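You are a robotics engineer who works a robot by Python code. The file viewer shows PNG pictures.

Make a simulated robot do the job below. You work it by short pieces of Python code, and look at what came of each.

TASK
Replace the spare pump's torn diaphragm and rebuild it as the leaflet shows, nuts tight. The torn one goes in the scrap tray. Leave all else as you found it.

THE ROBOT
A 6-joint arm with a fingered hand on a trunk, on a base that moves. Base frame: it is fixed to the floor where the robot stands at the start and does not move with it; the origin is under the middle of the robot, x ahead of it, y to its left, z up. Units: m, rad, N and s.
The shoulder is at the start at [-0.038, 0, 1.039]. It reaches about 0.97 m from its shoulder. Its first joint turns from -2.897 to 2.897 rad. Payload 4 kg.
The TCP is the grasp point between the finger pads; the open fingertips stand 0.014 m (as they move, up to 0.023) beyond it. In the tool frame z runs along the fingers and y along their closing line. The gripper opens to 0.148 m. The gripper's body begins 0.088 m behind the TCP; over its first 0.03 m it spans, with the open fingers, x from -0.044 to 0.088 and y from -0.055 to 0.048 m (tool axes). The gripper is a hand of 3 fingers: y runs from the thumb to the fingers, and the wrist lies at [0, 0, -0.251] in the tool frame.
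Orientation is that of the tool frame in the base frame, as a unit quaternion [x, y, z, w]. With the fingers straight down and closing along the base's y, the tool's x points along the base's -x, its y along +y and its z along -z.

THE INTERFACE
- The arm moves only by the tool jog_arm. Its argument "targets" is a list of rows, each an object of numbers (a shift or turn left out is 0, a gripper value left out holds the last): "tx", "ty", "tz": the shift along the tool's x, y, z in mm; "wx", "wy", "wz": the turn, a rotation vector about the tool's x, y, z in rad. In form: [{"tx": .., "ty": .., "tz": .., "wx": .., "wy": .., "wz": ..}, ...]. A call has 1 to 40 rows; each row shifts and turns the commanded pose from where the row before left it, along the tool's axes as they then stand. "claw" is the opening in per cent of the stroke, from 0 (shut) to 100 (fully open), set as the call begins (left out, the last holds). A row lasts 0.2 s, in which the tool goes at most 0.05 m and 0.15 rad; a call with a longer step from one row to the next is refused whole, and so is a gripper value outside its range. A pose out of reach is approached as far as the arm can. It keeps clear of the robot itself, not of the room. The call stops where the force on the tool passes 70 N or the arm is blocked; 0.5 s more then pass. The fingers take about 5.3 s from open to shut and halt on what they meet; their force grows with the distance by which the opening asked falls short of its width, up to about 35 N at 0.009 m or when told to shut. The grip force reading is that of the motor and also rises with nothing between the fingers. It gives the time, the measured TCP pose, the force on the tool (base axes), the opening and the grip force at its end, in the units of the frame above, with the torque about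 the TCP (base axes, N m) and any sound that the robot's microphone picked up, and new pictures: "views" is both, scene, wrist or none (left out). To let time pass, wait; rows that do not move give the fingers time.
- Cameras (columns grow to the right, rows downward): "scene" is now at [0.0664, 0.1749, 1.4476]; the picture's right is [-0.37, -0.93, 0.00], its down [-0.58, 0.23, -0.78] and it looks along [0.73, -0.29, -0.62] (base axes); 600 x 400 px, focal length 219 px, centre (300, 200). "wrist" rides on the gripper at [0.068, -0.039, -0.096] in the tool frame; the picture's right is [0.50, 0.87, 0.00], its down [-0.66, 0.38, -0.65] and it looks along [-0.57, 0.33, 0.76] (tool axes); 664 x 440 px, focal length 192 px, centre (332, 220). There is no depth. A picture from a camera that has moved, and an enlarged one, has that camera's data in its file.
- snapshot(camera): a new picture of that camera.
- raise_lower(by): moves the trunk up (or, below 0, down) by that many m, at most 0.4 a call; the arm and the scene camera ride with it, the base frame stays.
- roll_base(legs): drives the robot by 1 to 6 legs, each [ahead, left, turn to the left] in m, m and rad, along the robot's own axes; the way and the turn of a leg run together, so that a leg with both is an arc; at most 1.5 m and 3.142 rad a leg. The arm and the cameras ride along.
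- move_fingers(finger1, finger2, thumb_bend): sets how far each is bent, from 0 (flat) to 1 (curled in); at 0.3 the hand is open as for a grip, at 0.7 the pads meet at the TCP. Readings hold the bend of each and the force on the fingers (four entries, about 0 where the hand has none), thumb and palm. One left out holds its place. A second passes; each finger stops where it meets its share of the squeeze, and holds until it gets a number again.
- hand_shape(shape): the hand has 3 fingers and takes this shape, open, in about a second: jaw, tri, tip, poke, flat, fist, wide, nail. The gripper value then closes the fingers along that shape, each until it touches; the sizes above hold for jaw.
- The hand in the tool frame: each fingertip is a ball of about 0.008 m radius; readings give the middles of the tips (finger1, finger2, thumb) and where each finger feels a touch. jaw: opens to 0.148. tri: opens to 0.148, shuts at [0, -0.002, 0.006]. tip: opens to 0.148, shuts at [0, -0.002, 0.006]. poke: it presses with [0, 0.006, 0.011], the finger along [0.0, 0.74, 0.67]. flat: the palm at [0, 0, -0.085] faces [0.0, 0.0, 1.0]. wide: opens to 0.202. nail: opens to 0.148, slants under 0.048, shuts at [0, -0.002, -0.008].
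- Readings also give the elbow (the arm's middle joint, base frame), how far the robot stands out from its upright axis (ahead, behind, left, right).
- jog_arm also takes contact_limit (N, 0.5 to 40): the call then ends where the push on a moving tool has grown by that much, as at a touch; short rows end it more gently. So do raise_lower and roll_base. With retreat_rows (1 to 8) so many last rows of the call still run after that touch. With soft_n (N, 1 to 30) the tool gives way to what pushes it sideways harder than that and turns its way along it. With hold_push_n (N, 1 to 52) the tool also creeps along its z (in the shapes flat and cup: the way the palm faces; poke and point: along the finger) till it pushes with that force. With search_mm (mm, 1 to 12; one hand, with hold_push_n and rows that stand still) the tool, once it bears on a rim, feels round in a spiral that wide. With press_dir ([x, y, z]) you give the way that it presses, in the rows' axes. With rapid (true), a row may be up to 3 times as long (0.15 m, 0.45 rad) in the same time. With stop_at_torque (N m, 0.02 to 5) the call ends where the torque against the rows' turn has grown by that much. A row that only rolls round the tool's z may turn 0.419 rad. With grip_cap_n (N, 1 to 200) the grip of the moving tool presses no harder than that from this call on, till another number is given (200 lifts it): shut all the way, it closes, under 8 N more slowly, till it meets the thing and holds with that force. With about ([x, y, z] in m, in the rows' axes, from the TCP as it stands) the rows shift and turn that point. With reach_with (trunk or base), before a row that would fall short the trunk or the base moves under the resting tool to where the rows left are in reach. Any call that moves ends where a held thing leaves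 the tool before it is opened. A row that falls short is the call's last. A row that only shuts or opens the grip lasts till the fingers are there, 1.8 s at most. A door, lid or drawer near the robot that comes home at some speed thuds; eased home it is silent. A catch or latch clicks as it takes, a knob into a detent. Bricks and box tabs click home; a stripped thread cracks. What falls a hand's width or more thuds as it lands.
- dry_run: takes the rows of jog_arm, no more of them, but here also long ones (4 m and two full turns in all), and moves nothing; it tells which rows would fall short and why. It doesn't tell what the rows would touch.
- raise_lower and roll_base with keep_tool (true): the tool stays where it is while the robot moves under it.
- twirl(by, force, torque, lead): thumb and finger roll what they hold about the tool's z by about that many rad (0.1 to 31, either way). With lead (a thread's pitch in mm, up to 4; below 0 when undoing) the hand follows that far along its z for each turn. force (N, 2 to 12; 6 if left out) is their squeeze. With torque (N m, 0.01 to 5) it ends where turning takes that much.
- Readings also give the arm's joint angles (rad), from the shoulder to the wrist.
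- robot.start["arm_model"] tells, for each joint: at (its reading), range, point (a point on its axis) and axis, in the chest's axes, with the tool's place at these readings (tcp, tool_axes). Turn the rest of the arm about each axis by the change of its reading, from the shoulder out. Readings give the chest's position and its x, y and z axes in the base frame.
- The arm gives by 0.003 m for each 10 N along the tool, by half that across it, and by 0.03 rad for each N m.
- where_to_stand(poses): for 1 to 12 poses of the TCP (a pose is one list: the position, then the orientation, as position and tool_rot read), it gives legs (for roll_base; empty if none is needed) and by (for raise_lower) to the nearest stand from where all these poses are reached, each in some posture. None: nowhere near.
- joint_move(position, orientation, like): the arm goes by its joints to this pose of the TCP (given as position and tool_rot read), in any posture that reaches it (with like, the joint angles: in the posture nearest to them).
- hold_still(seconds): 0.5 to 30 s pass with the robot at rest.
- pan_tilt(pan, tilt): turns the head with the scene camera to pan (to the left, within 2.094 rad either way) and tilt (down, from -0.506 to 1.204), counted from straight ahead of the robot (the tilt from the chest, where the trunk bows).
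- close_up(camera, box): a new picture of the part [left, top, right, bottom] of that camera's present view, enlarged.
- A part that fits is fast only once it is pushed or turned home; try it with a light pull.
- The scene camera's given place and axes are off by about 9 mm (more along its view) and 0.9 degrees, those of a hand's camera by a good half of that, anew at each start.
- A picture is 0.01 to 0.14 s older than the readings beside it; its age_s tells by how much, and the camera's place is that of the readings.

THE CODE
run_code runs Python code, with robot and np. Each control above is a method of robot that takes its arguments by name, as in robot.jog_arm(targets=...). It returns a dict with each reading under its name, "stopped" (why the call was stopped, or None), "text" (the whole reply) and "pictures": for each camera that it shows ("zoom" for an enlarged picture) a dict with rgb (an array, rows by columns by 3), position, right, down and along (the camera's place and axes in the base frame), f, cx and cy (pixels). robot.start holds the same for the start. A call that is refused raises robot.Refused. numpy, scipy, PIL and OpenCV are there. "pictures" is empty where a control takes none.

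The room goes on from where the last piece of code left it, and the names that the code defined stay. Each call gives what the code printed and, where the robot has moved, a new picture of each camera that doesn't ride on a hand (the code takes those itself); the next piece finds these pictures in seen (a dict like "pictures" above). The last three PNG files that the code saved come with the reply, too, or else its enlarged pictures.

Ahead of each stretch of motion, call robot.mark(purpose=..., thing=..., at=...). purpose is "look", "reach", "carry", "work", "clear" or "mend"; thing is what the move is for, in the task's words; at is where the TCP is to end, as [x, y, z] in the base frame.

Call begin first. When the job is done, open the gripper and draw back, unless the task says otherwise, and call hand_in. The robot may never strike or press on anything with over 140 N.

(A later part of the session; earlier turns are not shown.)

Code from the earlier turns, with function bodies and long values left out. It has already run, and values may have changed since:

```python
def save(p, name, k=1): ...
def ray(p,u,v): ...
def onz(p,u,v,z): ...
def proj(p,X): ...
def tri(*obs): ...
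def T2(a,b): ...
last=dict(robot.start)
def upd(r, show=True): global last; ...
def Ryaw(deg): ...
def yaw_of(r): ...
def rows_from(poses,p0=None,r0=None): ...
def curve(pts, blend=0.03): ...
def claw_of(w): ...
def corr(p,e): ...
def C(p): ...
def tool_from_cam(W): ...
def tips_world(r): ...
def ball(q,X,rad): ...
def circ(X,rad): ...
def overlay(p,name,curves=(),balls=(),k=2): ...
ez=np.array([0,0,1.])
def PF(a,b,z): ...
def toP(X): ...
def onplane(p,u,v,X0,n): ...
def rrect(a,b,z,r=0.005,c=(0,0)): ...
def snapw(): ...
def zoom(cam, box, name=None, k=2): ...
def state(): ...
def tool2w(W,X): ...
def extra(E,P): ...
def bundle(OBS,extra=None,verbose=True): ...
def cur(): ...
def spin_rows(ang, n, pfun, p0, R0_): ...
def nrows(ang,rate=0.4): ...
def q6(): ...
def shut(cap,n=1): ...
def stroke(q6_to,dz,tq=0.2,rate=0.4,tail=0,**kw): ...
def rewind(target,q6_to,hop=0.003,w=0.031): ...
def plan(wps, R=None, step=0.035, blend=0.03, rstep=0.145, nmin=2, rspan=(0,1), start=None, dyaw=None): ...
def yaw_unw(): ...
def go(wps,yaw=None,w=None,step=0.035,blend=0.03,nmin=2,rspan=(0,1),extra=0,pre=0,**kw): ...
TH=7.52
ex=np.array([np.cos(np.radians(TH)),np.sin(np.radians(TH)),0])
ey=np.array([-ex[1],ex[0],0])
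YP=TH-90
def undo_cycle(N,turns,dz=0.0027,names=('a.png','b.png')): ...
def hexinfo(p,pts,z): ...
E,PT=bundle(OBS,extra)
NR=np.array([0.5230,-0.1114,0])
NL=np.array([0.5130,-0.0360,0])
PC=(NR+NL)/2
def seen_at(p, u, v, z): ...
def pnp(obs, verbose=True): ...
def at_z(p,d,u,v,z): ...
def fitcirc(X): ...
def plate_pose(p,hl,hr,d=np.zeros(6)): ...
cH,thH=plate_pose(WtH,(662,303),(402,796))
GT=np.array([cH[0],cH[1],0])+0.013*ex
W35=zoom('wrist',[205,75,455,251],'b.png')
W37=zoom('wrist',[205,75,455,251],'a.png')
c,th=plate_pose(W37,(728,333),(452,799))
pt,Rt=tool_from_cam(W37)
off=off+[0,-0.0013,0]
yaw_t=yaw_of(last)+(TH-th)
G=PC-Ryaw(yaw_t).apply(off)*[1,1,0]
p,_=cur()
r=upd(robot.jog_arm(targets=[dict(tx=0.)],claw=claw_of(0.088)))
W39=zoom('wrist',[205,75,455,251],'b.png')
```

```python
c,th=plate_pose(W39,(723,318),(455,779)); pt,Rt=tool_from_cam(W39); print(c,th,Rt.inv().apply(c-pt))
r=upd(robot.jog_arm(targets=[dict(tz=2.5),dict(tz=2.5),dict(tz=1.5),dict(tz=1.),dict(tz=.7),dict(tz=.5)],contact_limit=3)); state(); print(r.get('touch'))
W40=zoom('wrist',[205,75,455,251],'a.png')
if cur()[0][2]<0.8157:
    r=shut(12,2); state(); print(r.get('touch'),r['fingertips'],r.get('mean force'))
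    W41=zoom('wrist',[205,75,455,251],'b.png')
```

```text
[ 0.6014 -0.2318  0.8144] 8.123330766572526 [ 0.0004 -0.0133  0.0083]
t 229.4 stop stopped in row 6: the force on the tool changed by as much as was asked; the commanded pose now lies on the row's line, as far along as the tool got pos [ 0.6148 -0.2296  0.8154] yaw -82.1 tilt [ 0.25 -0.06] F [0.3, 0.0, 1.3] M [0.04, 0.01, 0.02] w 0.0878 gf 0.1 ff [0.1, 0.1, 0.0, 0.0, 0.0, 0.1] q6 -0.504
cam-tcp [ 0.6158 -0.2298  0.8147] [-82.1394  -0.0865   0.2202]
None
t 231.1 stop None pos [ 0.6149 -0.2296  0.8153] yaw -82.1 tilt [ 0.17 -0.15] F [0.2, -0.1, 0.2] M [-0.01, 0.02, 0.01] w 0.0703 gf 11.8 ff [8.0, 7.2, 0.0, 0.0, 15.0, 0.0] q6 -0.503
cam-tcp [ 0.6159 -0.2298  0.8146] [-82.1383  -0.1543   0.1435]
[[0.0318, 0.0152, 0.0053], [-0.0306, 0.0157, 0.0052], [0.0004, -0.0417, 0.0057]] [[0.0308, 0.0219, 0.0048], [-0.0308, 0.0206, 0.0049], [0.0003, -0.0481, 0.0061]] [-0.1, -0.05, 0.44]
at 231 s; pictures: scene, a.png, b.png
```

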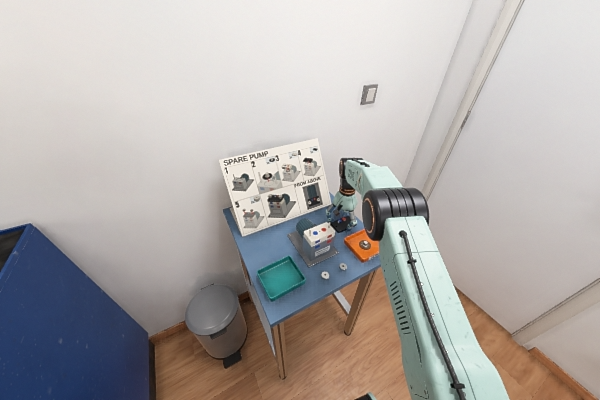

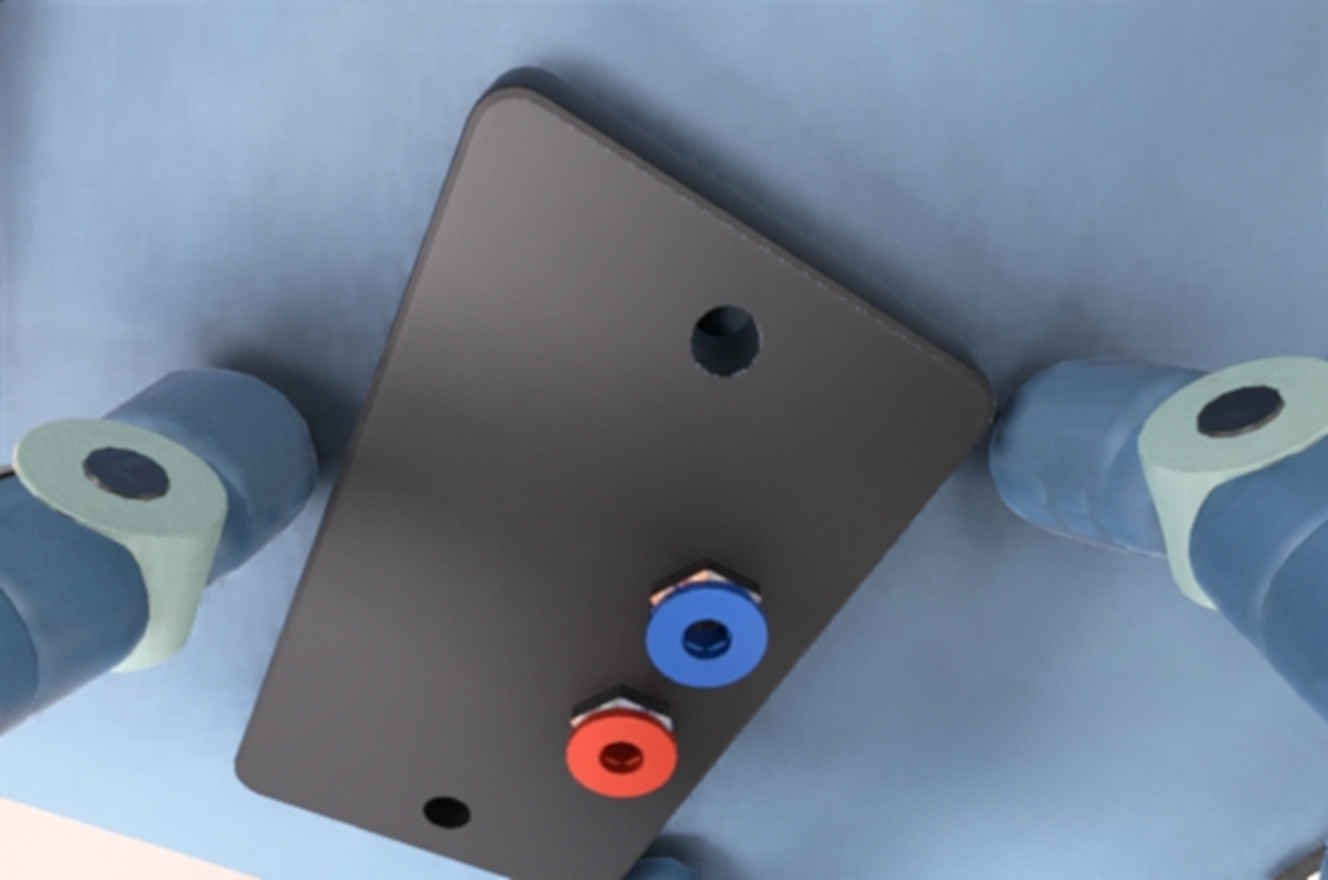

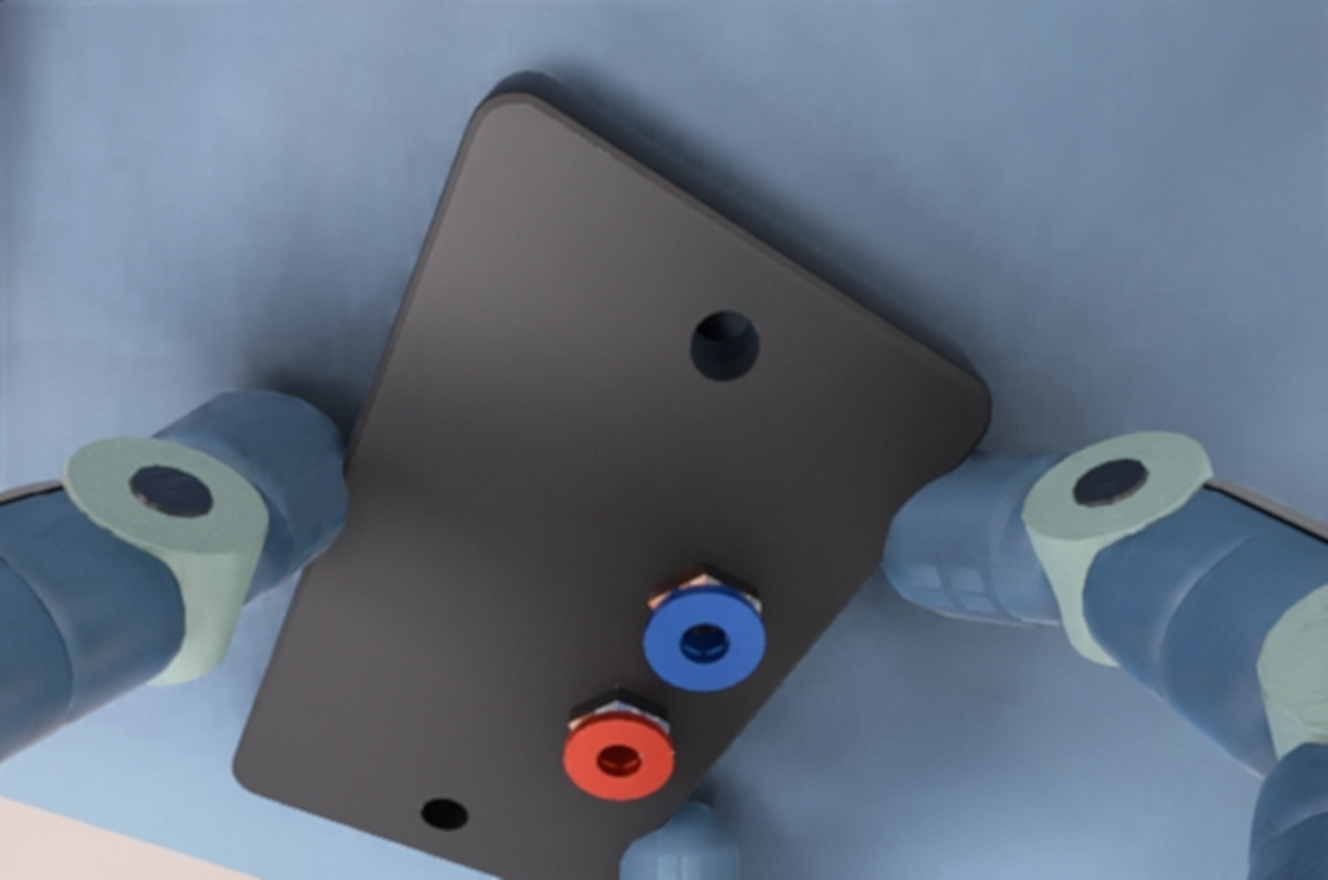

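```python
c,th=plate_pose(W41,(725,345),(445,814)); pt,Rt=tool_from_cam(W41); off=Rt.inv().apply(c-pt); print(c,th,off)
off=off+[0,-0.001,0]
yaw_t=yaw_of(last)+(TH-th); G=PC-Ryaw(yaw_t).apply(off)*[1,1,0]; print(G,yaw_t)
robot.mark(purpose='carry',thing='pump head',at=[float(G[0]),float(G[1]),0.9215])
r=upd(robot.jog_arm(targets=[dict(tz=-4.),dict(tz=-8.),dict(tz=-8.)])); print(r.get('touch'))
assert all(t is not None and t[2]<0.008 for t in r['touch'])
p,_=cur()
r=go([[p[0],p[1],0.985],G+[0,0,0.985],G+[0,0,0.958]],yaw_t,blend=0.035,step=0.028); state(); print(r.get('touch'))
W42=zoom('wrist',[205,75,455,251],'a.png'); W42f=zoom('wrist',[200,20,480,215],'b.png'); S42=zoom('scene',[285,198,355,255],'c.png')
```

```text
[ 0.6036 -0.2317  0.8126] 7.923342607940157 [ 0.0001 -0.0134  0.0013]
[ 0.5323 -0.0719  0.    ] -82.53782826761226
t 232.1 stop None pos [ 0.6151 -0.228   0.835 ] yaw -82.1 tilt [ 0.25 -0.06] F [-0.6, 1.3, -0.7] M [0.02, -0.01, 0.04] w 0.0706 gf 12.1 ff [8.8, 8.2, 0.1, 0.0, 16.8, 0.0] q6 -0.501
[[0.0308, 0.0154, 0.0051], [-0.0318, 0.0144, 0.0056], [0.0, -0.0435, 0.006]]
t 235.9 stop None pos [ 0.5298 -0.0746  0.959 ] yaw -82.1 tilt [ 0.25 -0.06] F [-0.6, 0.5, -1.5] M [0.03, -0.01, 0.0] w 0.0712 gf 12.1 ff [9.2, 8.1, 0.0, 0.1, 17.3, 0.0] q6 -0.286
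cam-tcp [ 0.5306 -0.0743  0.9598] [-82.1299  -0.1157   0.2434]
[[0.0309, 0.0141, 0.0055], [-0.032, 0.0135, 0.0046], [0.0002, -0.044, 0.0061]]
at 236 s; pictures: scene, a.png, b.png, c.png
```

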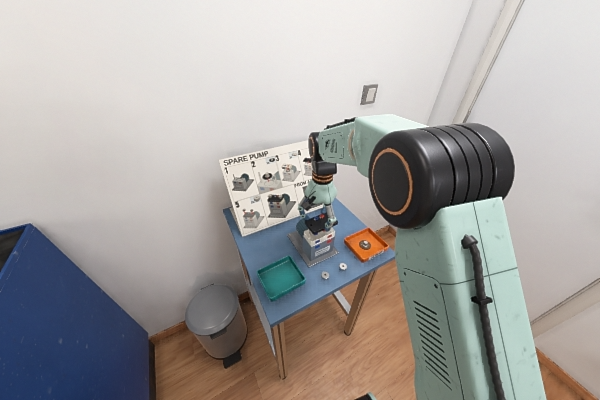

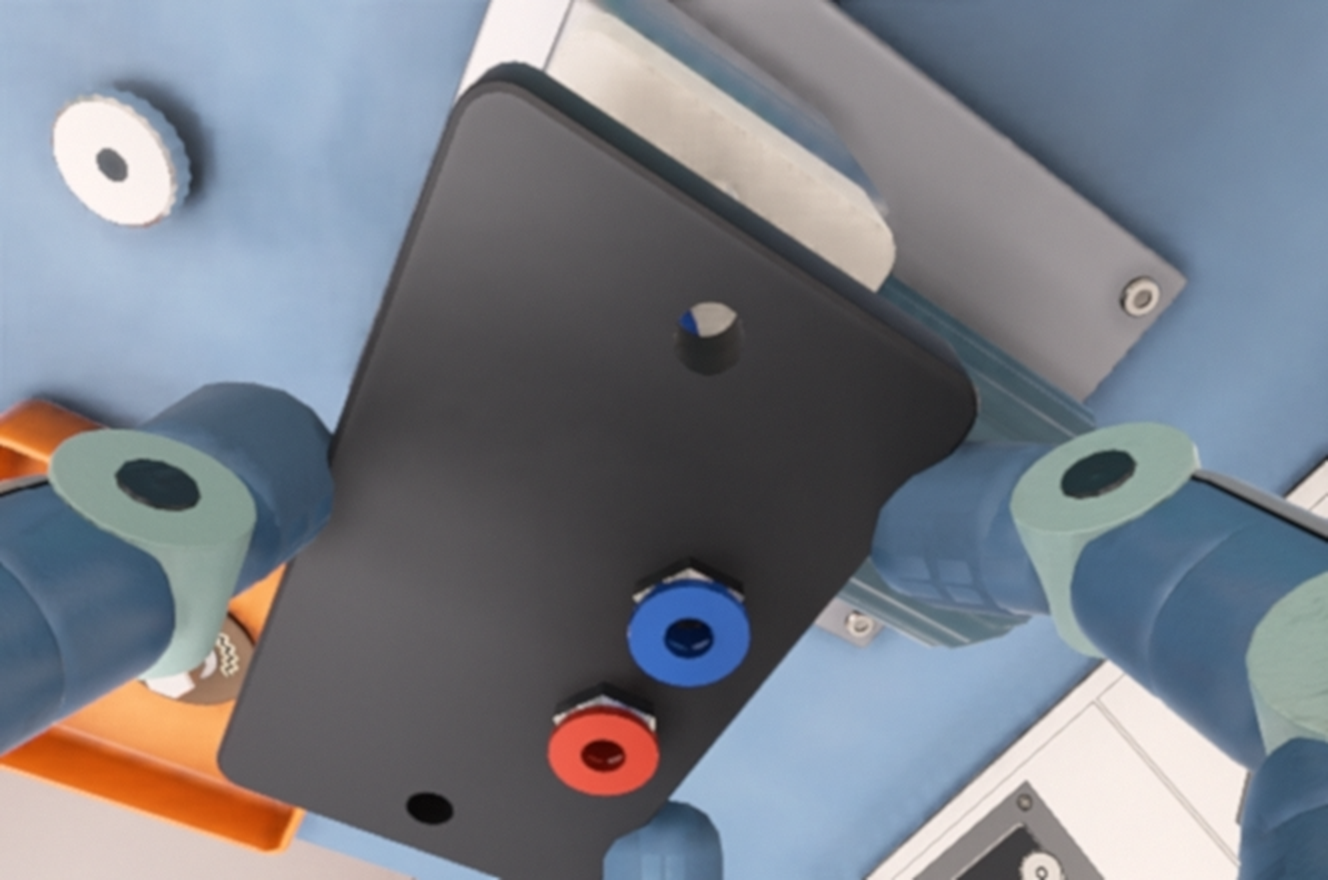

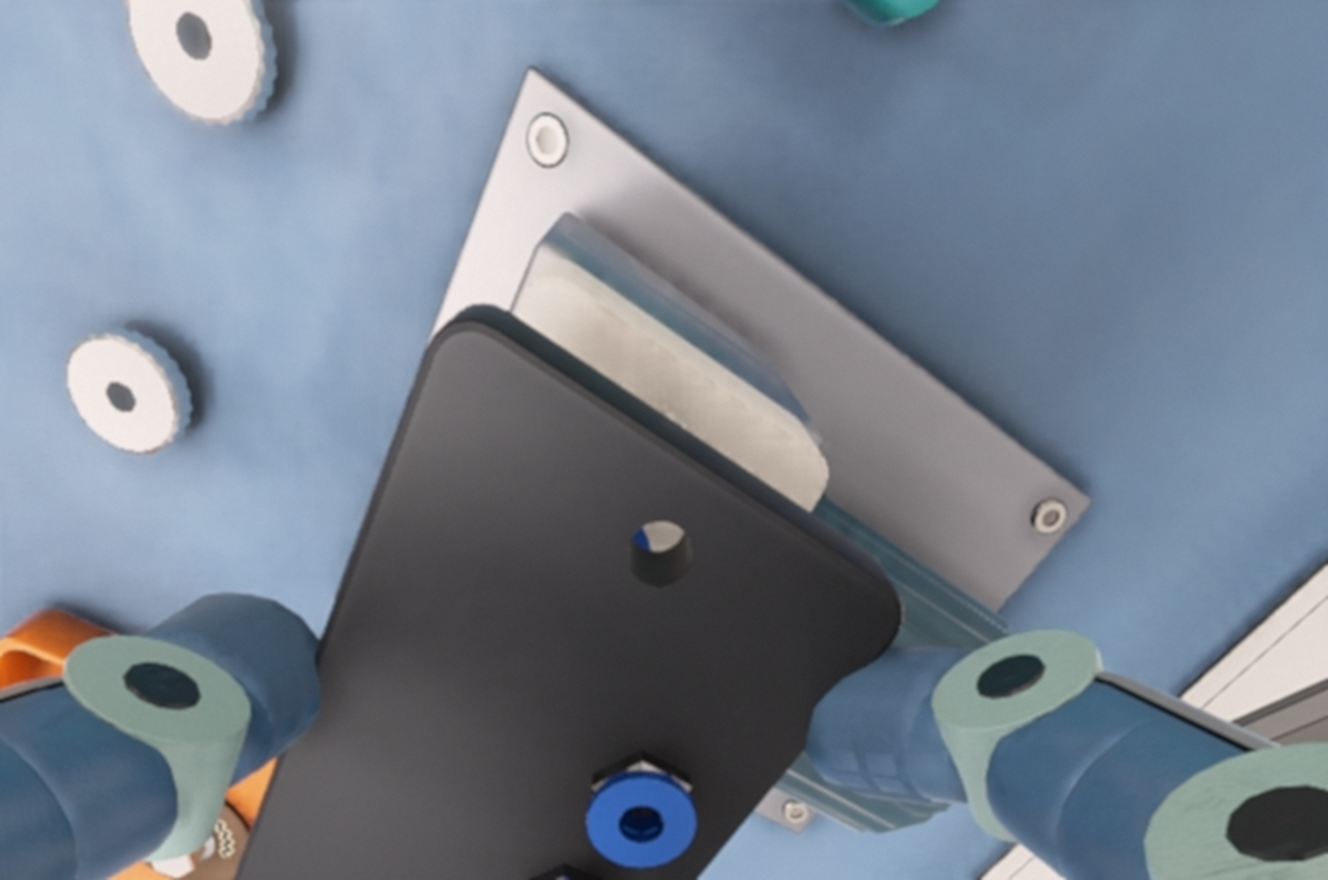

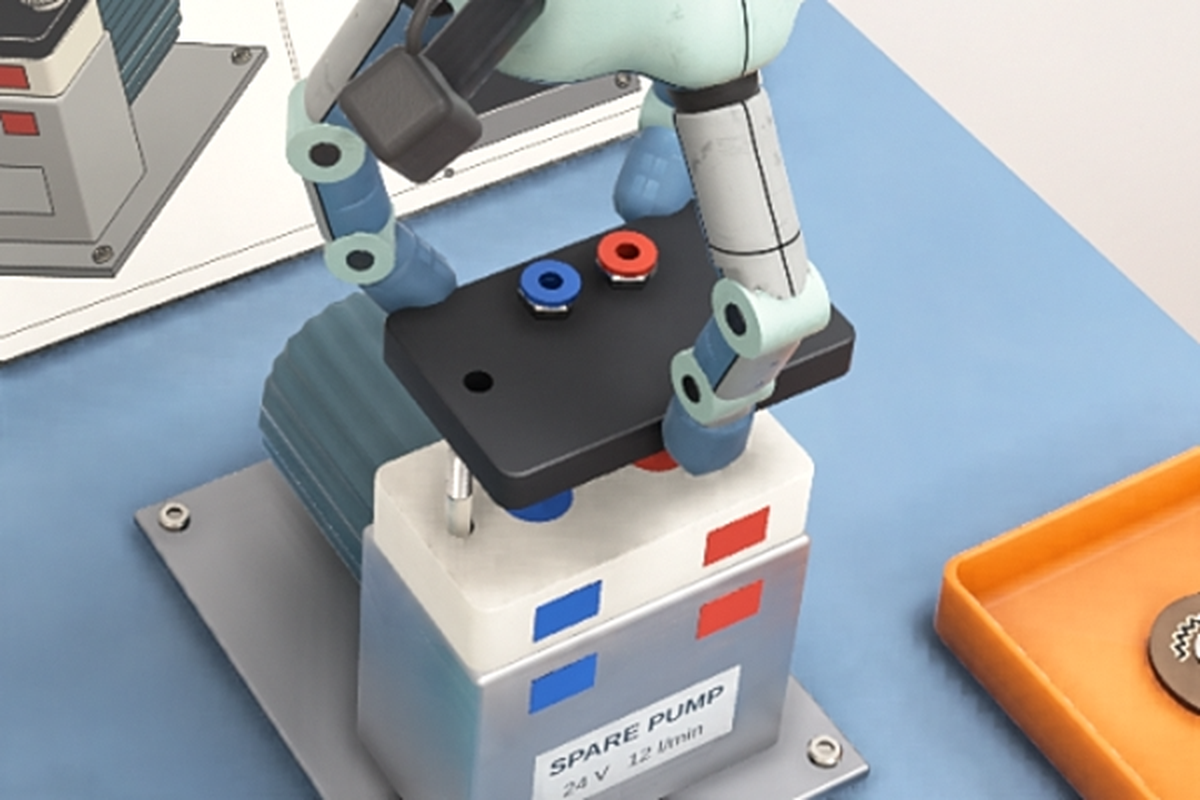

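```python
d,p,R=pnp([(W42f,547,139,'scFL'),(W42f,530,68,'cFL'),(W42,1142,298,'scBL'),(W42,1186,280,'cBL'),(W42,111,164,'tabNutR'),(W42f,194,36,'tabNutL'),(W42,860,625,'scBR')])
c,th=plate_pose(W42,(709,338),(430,808),d); print('plate',toP(c),th)
q=corr(W42,E['w']+d)
for a,b,ref in (((709,338),(478,381),NL+ez*0.9205),((689,638),(549,281),PT['portB']),((603,756),(627,251),PT['portR'])):
    X,e=tri((q,a[0]/2,a[1]/2),(C(S42),b[0]/2,b[1]/2)); print(toP(X)-toP(ref),e)
```

```text
pnp d [ 0.1959 -1.0271  0.8534  1.1005  0.264  -0.2792] res [-0.3  0.2  0.2 -0.1  0.2  0.  -0.3  0.3  0.6  0.4 -0.4 -0.5  0.1 -0.4] tool [ 0.5314 -0.0735  0.9592] [-82.1026  -0.0789   0.2192]
plate [-0.002  -0.002   0.9574] 7.5055935480897755
[-0.002  -0.0021  0.0369] [9.028016989578358e-05, 9.028016989582917e-05]
[-0.0019 -0.0019  0.0369] [0.00015331523376510255, 0.00015331523376521346]
[-0.0019 -0.0022  0.0368] [3.957031458900216e-05, 3.957031458908932e-05]
at 236 s; pictures: none, as the robot has not moved
```

```python
pc,Rc=cur(); tgt=pc+0.0019*ex+0.0020*ey
zs=[0.004,0.0065,0.0085,0.0105,0.0125,0.015,0.019,0.024,0.029,0.033,0.036,0.038,0.040,0.0415]
poses=[(pc+(tgt-pc)*0.6-ez*0.002,Rc)]+[(tgt-ez*z,Rc) for z in zs]
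r=upd(robot.jog_arm(targets=rows_from(poses,pc,Rc),contact_limit=5)); state()
W43=zoom('wrist',[205,75,455,271],'a.png'); S43=zoom('scene',[285,205,355,262],'c.png'); print(r.get('touch'))
```

```text
t 239.4 stop stopped in row 15: the force on the tool changed by as much as was asked; the commanded pose now lies on the row's line, as far along as the tool got pos [ 0.5316 -0.0706  0.9227] yaw -82.0 tilt [ 0.09 -0.08] F [0.0, 1.1, 1.6] M [-0.02, 0.13, 0.0] w 0.0713 gf 11.8 ff [9.4, 8.3, 0.1, 0.1, 17.2, 0.1] q6 -0.279
cam-tcp [ 0.5324 -0.0712  0.9225] [-82.0714  -0.1326   0.04  ]
[[0.0315, 0.014, 0.0047], [-0.0319, 0.0129, 0.0057], [-0.0007, -0.0438, 0.0066]]
at 239 s; pictures: scene, a.png, c.png
```

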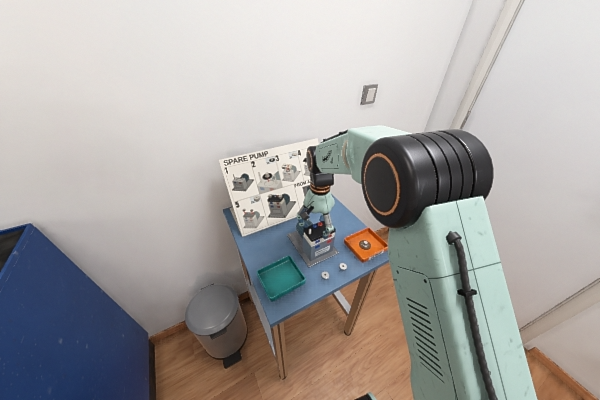

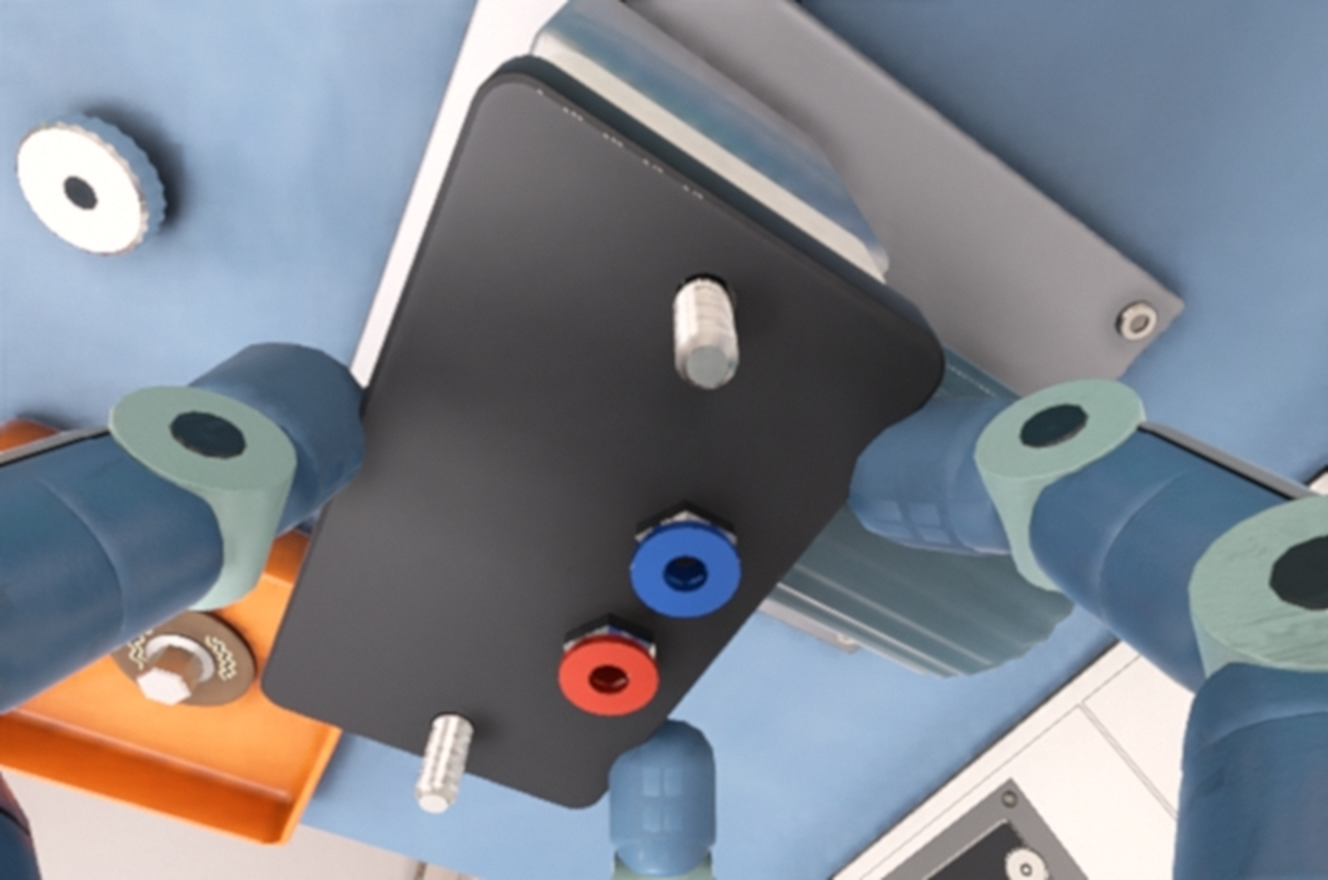

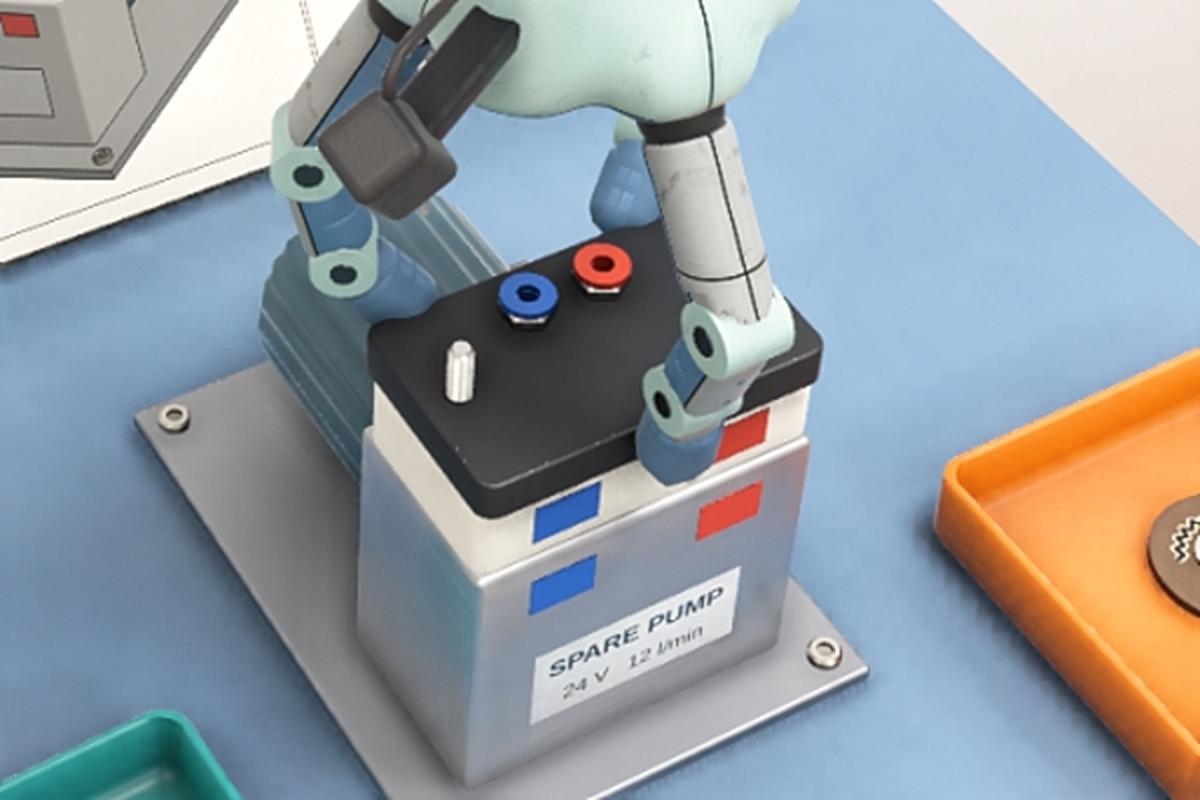

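```python
p,_=cur()
robot.mark(purpose='clear',thing='pump head',at=[float(p[0]),float(p[1]),float(p[2]+0.035)])
r=upd(robot.jog_arm(targets=[dict(tx=0.)],claw=claw_of(0.096)))
r=upd(robot.jog_arm(targets=[dict(tz=-7.),dict(tz=-14.),dict(tz=-14.)]))
NTR=PT['tabNutR']*[1,1,0]; NTL=PT['tabNutL']*[1,1,0]
robot.mark(purpose='reach',thing='right nut',at=[float(NTR[0]),float(NTR[1]),0.8183])
r=go([[p[0],p[1],0.975],NTR+[0,0,0.975],NTR+[0,0,0.842]],YP+120,w=0.037,blend=0.04,rspan=(0,0.85)); state()
W44=zoom('wrist',[270,140,390,220],'a.png'); S44=zoom('scene',[280,210,380,285],'c.png')
```

```text
t 240.7 stop None pos [ 0.5316 -0.0706  0.9223] yaw -82.0 tilt [0.16 0.01] F [1.1, 0.6, -0.4] M [0.0, 0.0, 0.03] w 0.0971 gf 0.0 ff [0.0, 0.0, 0.0, 0.0, 0.0, 0.0] q6 -0.281
t 241.6 stop None pos [ 0.532  -0.0722  0.9588] yaw -82.0 tilt [0.16 0.01] F [0.1, 0.0, -0.3] M [-0.01, 0.0, -0.01] w 0.097 gf 0.1 ff [0.0, 0.0, 0.0, 0.0, 0.1, 0.1] q6 -0.283
t 245.9 stop None pos [ 0.4209 -0.1221  0.8386] yaw 37.2 tilt [-0.43 -0.15] F [0.1, -0.2, -0.7] M [0.01, -0.04, 0.01] w 0.0364 gf 0.1 ff [0.0, 0.0, 0.0, 0.1, 0.0, 0.0] q6 -2.543
cam-tcp [ 0.4212 -0.1216  0.8392] [37.195   0.2823  0.2325]
at 246 s; pictures: scene, a.png, c.png
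```

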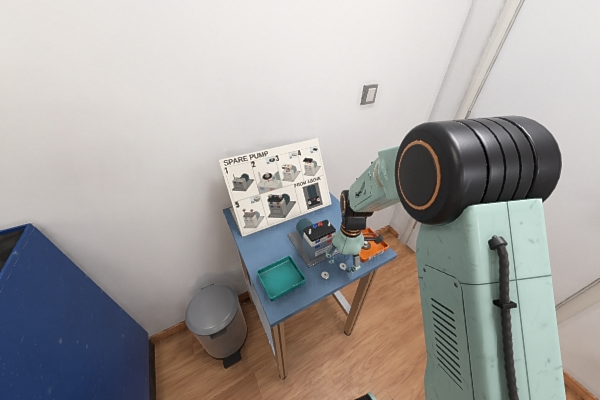

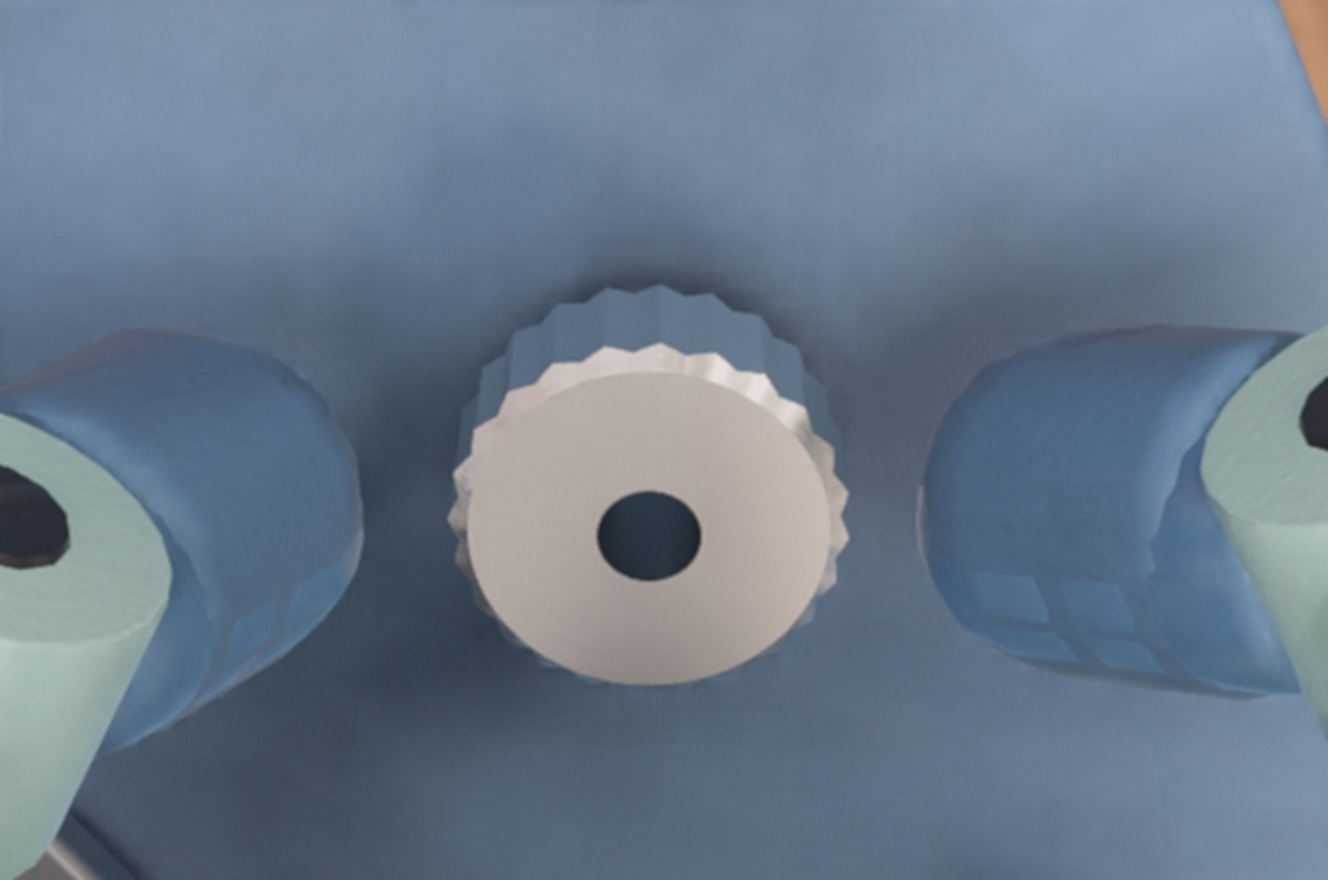

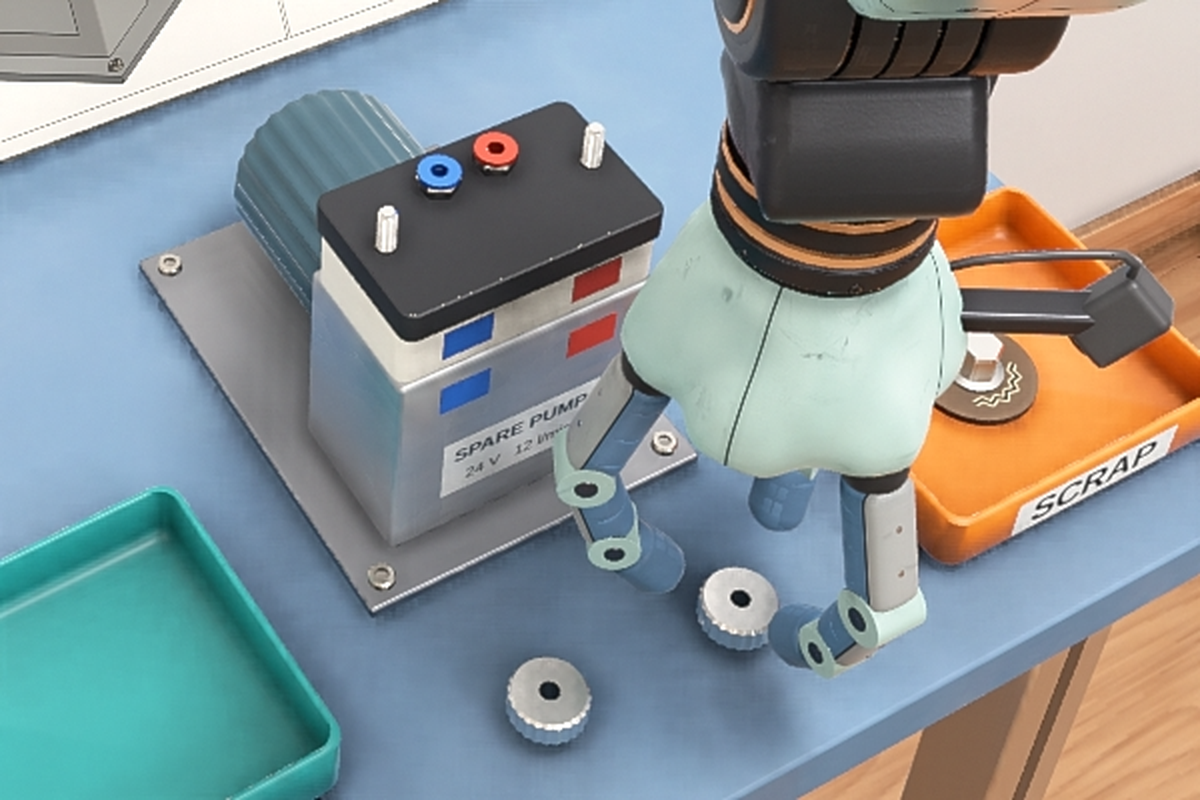

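```python
X=seen_at(W44,650,536,0.8174); print(X)
r=go([[X[0],X[1],0.832],[X[0],X[1],0.8176]],YP+120,w=0.034,step=0.005,blend=0.004,contact_limit=3); state()
zoom('wrist',[290,175,370,228],'a.png',1); print(r.get('touch'))
assert cur()[0][2]<0.8198
r=shut(10,2); state(); print(r.get('touch'),r['fingertips'],r.get('mean force'))
W45=zoom('wrist',[290,175,370,228],'b.png')
```

```text
[ 0.4205 -0.1227  0.8174]
t 247.4 stop None pos [ 0.4192 -0.1225  0.8188] yaw 37.6 tilt [0.33 0.11] F [0.5, 0.5, 0.6] M [-0.02, 0.03, 0.02] w 0.0333 gf 0.1 ff [0.0, 0.0, 0.1, 0.0, 0.0, 0.0] q6 -2.566
cam-tcp [ 0.4199 -0.1222  0.8193] [37.5522 -0.3364 -0.0998]
None
t 248.8 stop None pos [ 0.4192 -0.1225  0.8189] yaw 37.6 tilt [0.33 0.11] F [-0.1, -0.3, -0.7] M [-0.01, -0.03, 0.01] w 0.0181 gf 7.2 ff [6.6, 6.2, 0.0, 0.1, 6.9, 0.1] q6 -2.566
cam-tcp [ 0.4198 -0.1221  0.8194] [37.5477 -0.342  -0.1065]
[[0.0102, 0.0058, 0.0067], [-0.0107, 0.007, 0.0056], [-0.0001, -0.0106, 0.0059]] [[0.0162, 0.0093, 0.0057], [-0.0162, 0.0097, 0.0059], [-0.0001, -0.0164, 0.0063]] [0.04, 0.06, 0.13]
at 249 s; pictures: scene, a.png, b.png
```

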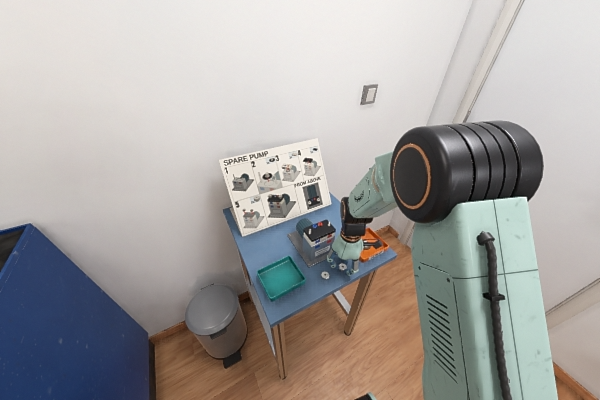

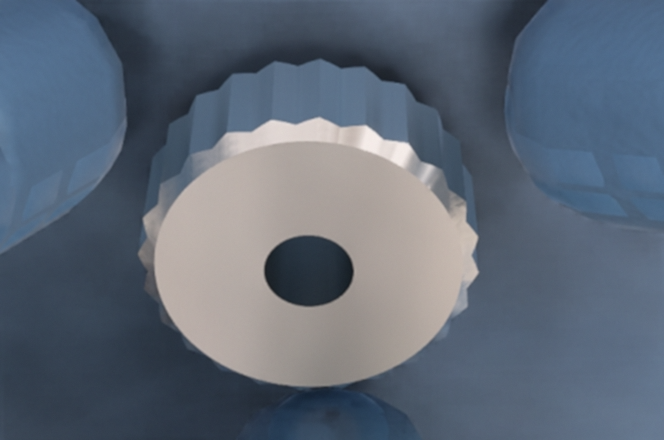

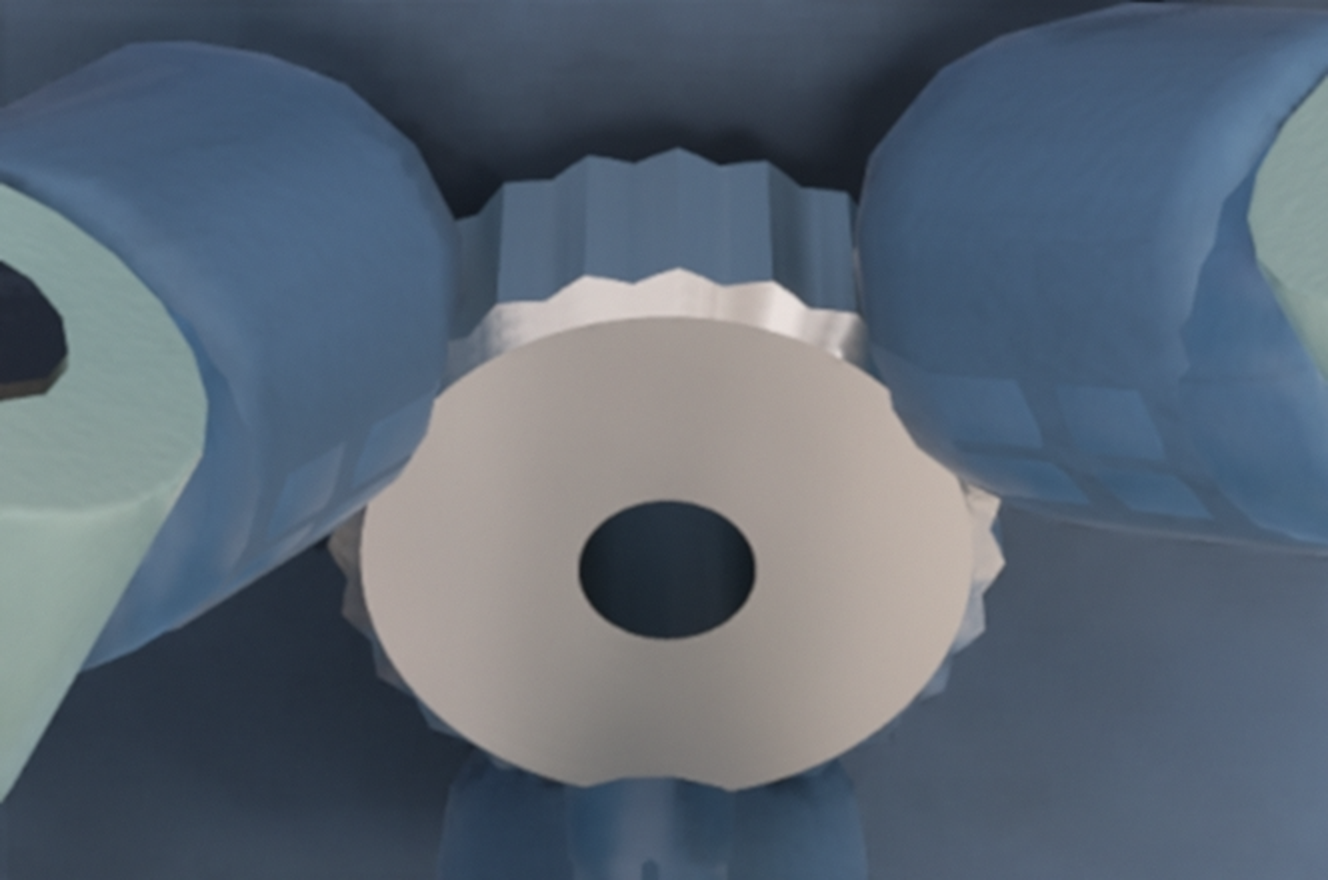

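```python
pt,Rt=tool_from_cam(W45); offN=Rt.inv().apply(onplane(W45,667,569,np.array([0,0,0.8174]),ez)-pt); print(offN)
G=NR-Ryaw(62).apply(offN)*[1,1,0]
robot.mark(purpose='carry',thing='right nut',at=[float(G[0]),float(G[1]),0.9425])
p,_=cur()
r=go([[p[0],p[1],0.988],G+[0,0,0.988],G+[0,0,0.963]],62,blend=0.035,step=0.03,rspan=(0.3,1)); state(); print(r.get('touch'))
W46=zoom('wrist',[290,150,370,228],'a.png'); W46f=zoom('wrist',[170,10,490,222],'b.png'); S46=zoom('scene',[295,195,365,252],'c.png')
```

```text
[-0.0007  0.0018  0.0025]
t 251.9 stop None pos [ 0.5252 -0.1128  0.962 ] yaw 62.0 tilt [ 0.08 -0.35] F [-0.8, -0.9, -0.5] M [0.03, 0.01, -0.03] w 0.0189 gf 7.1 ff [6.9, 6.9, 0.0, 0.0, 6.9, 0.0] q6 -2.876
cam-tcp [ 0.5258 -0.1121  0.9619] [62.0369  0.2257 -0.129 ]
[[0.0113, 0.0057, 0.0055], [-0.0114, 0.0072, 0.005], [-0.0002, -0.0108, 0.0063]]
at 252 s; pictures: scene, a.png, b.png, c.png
```

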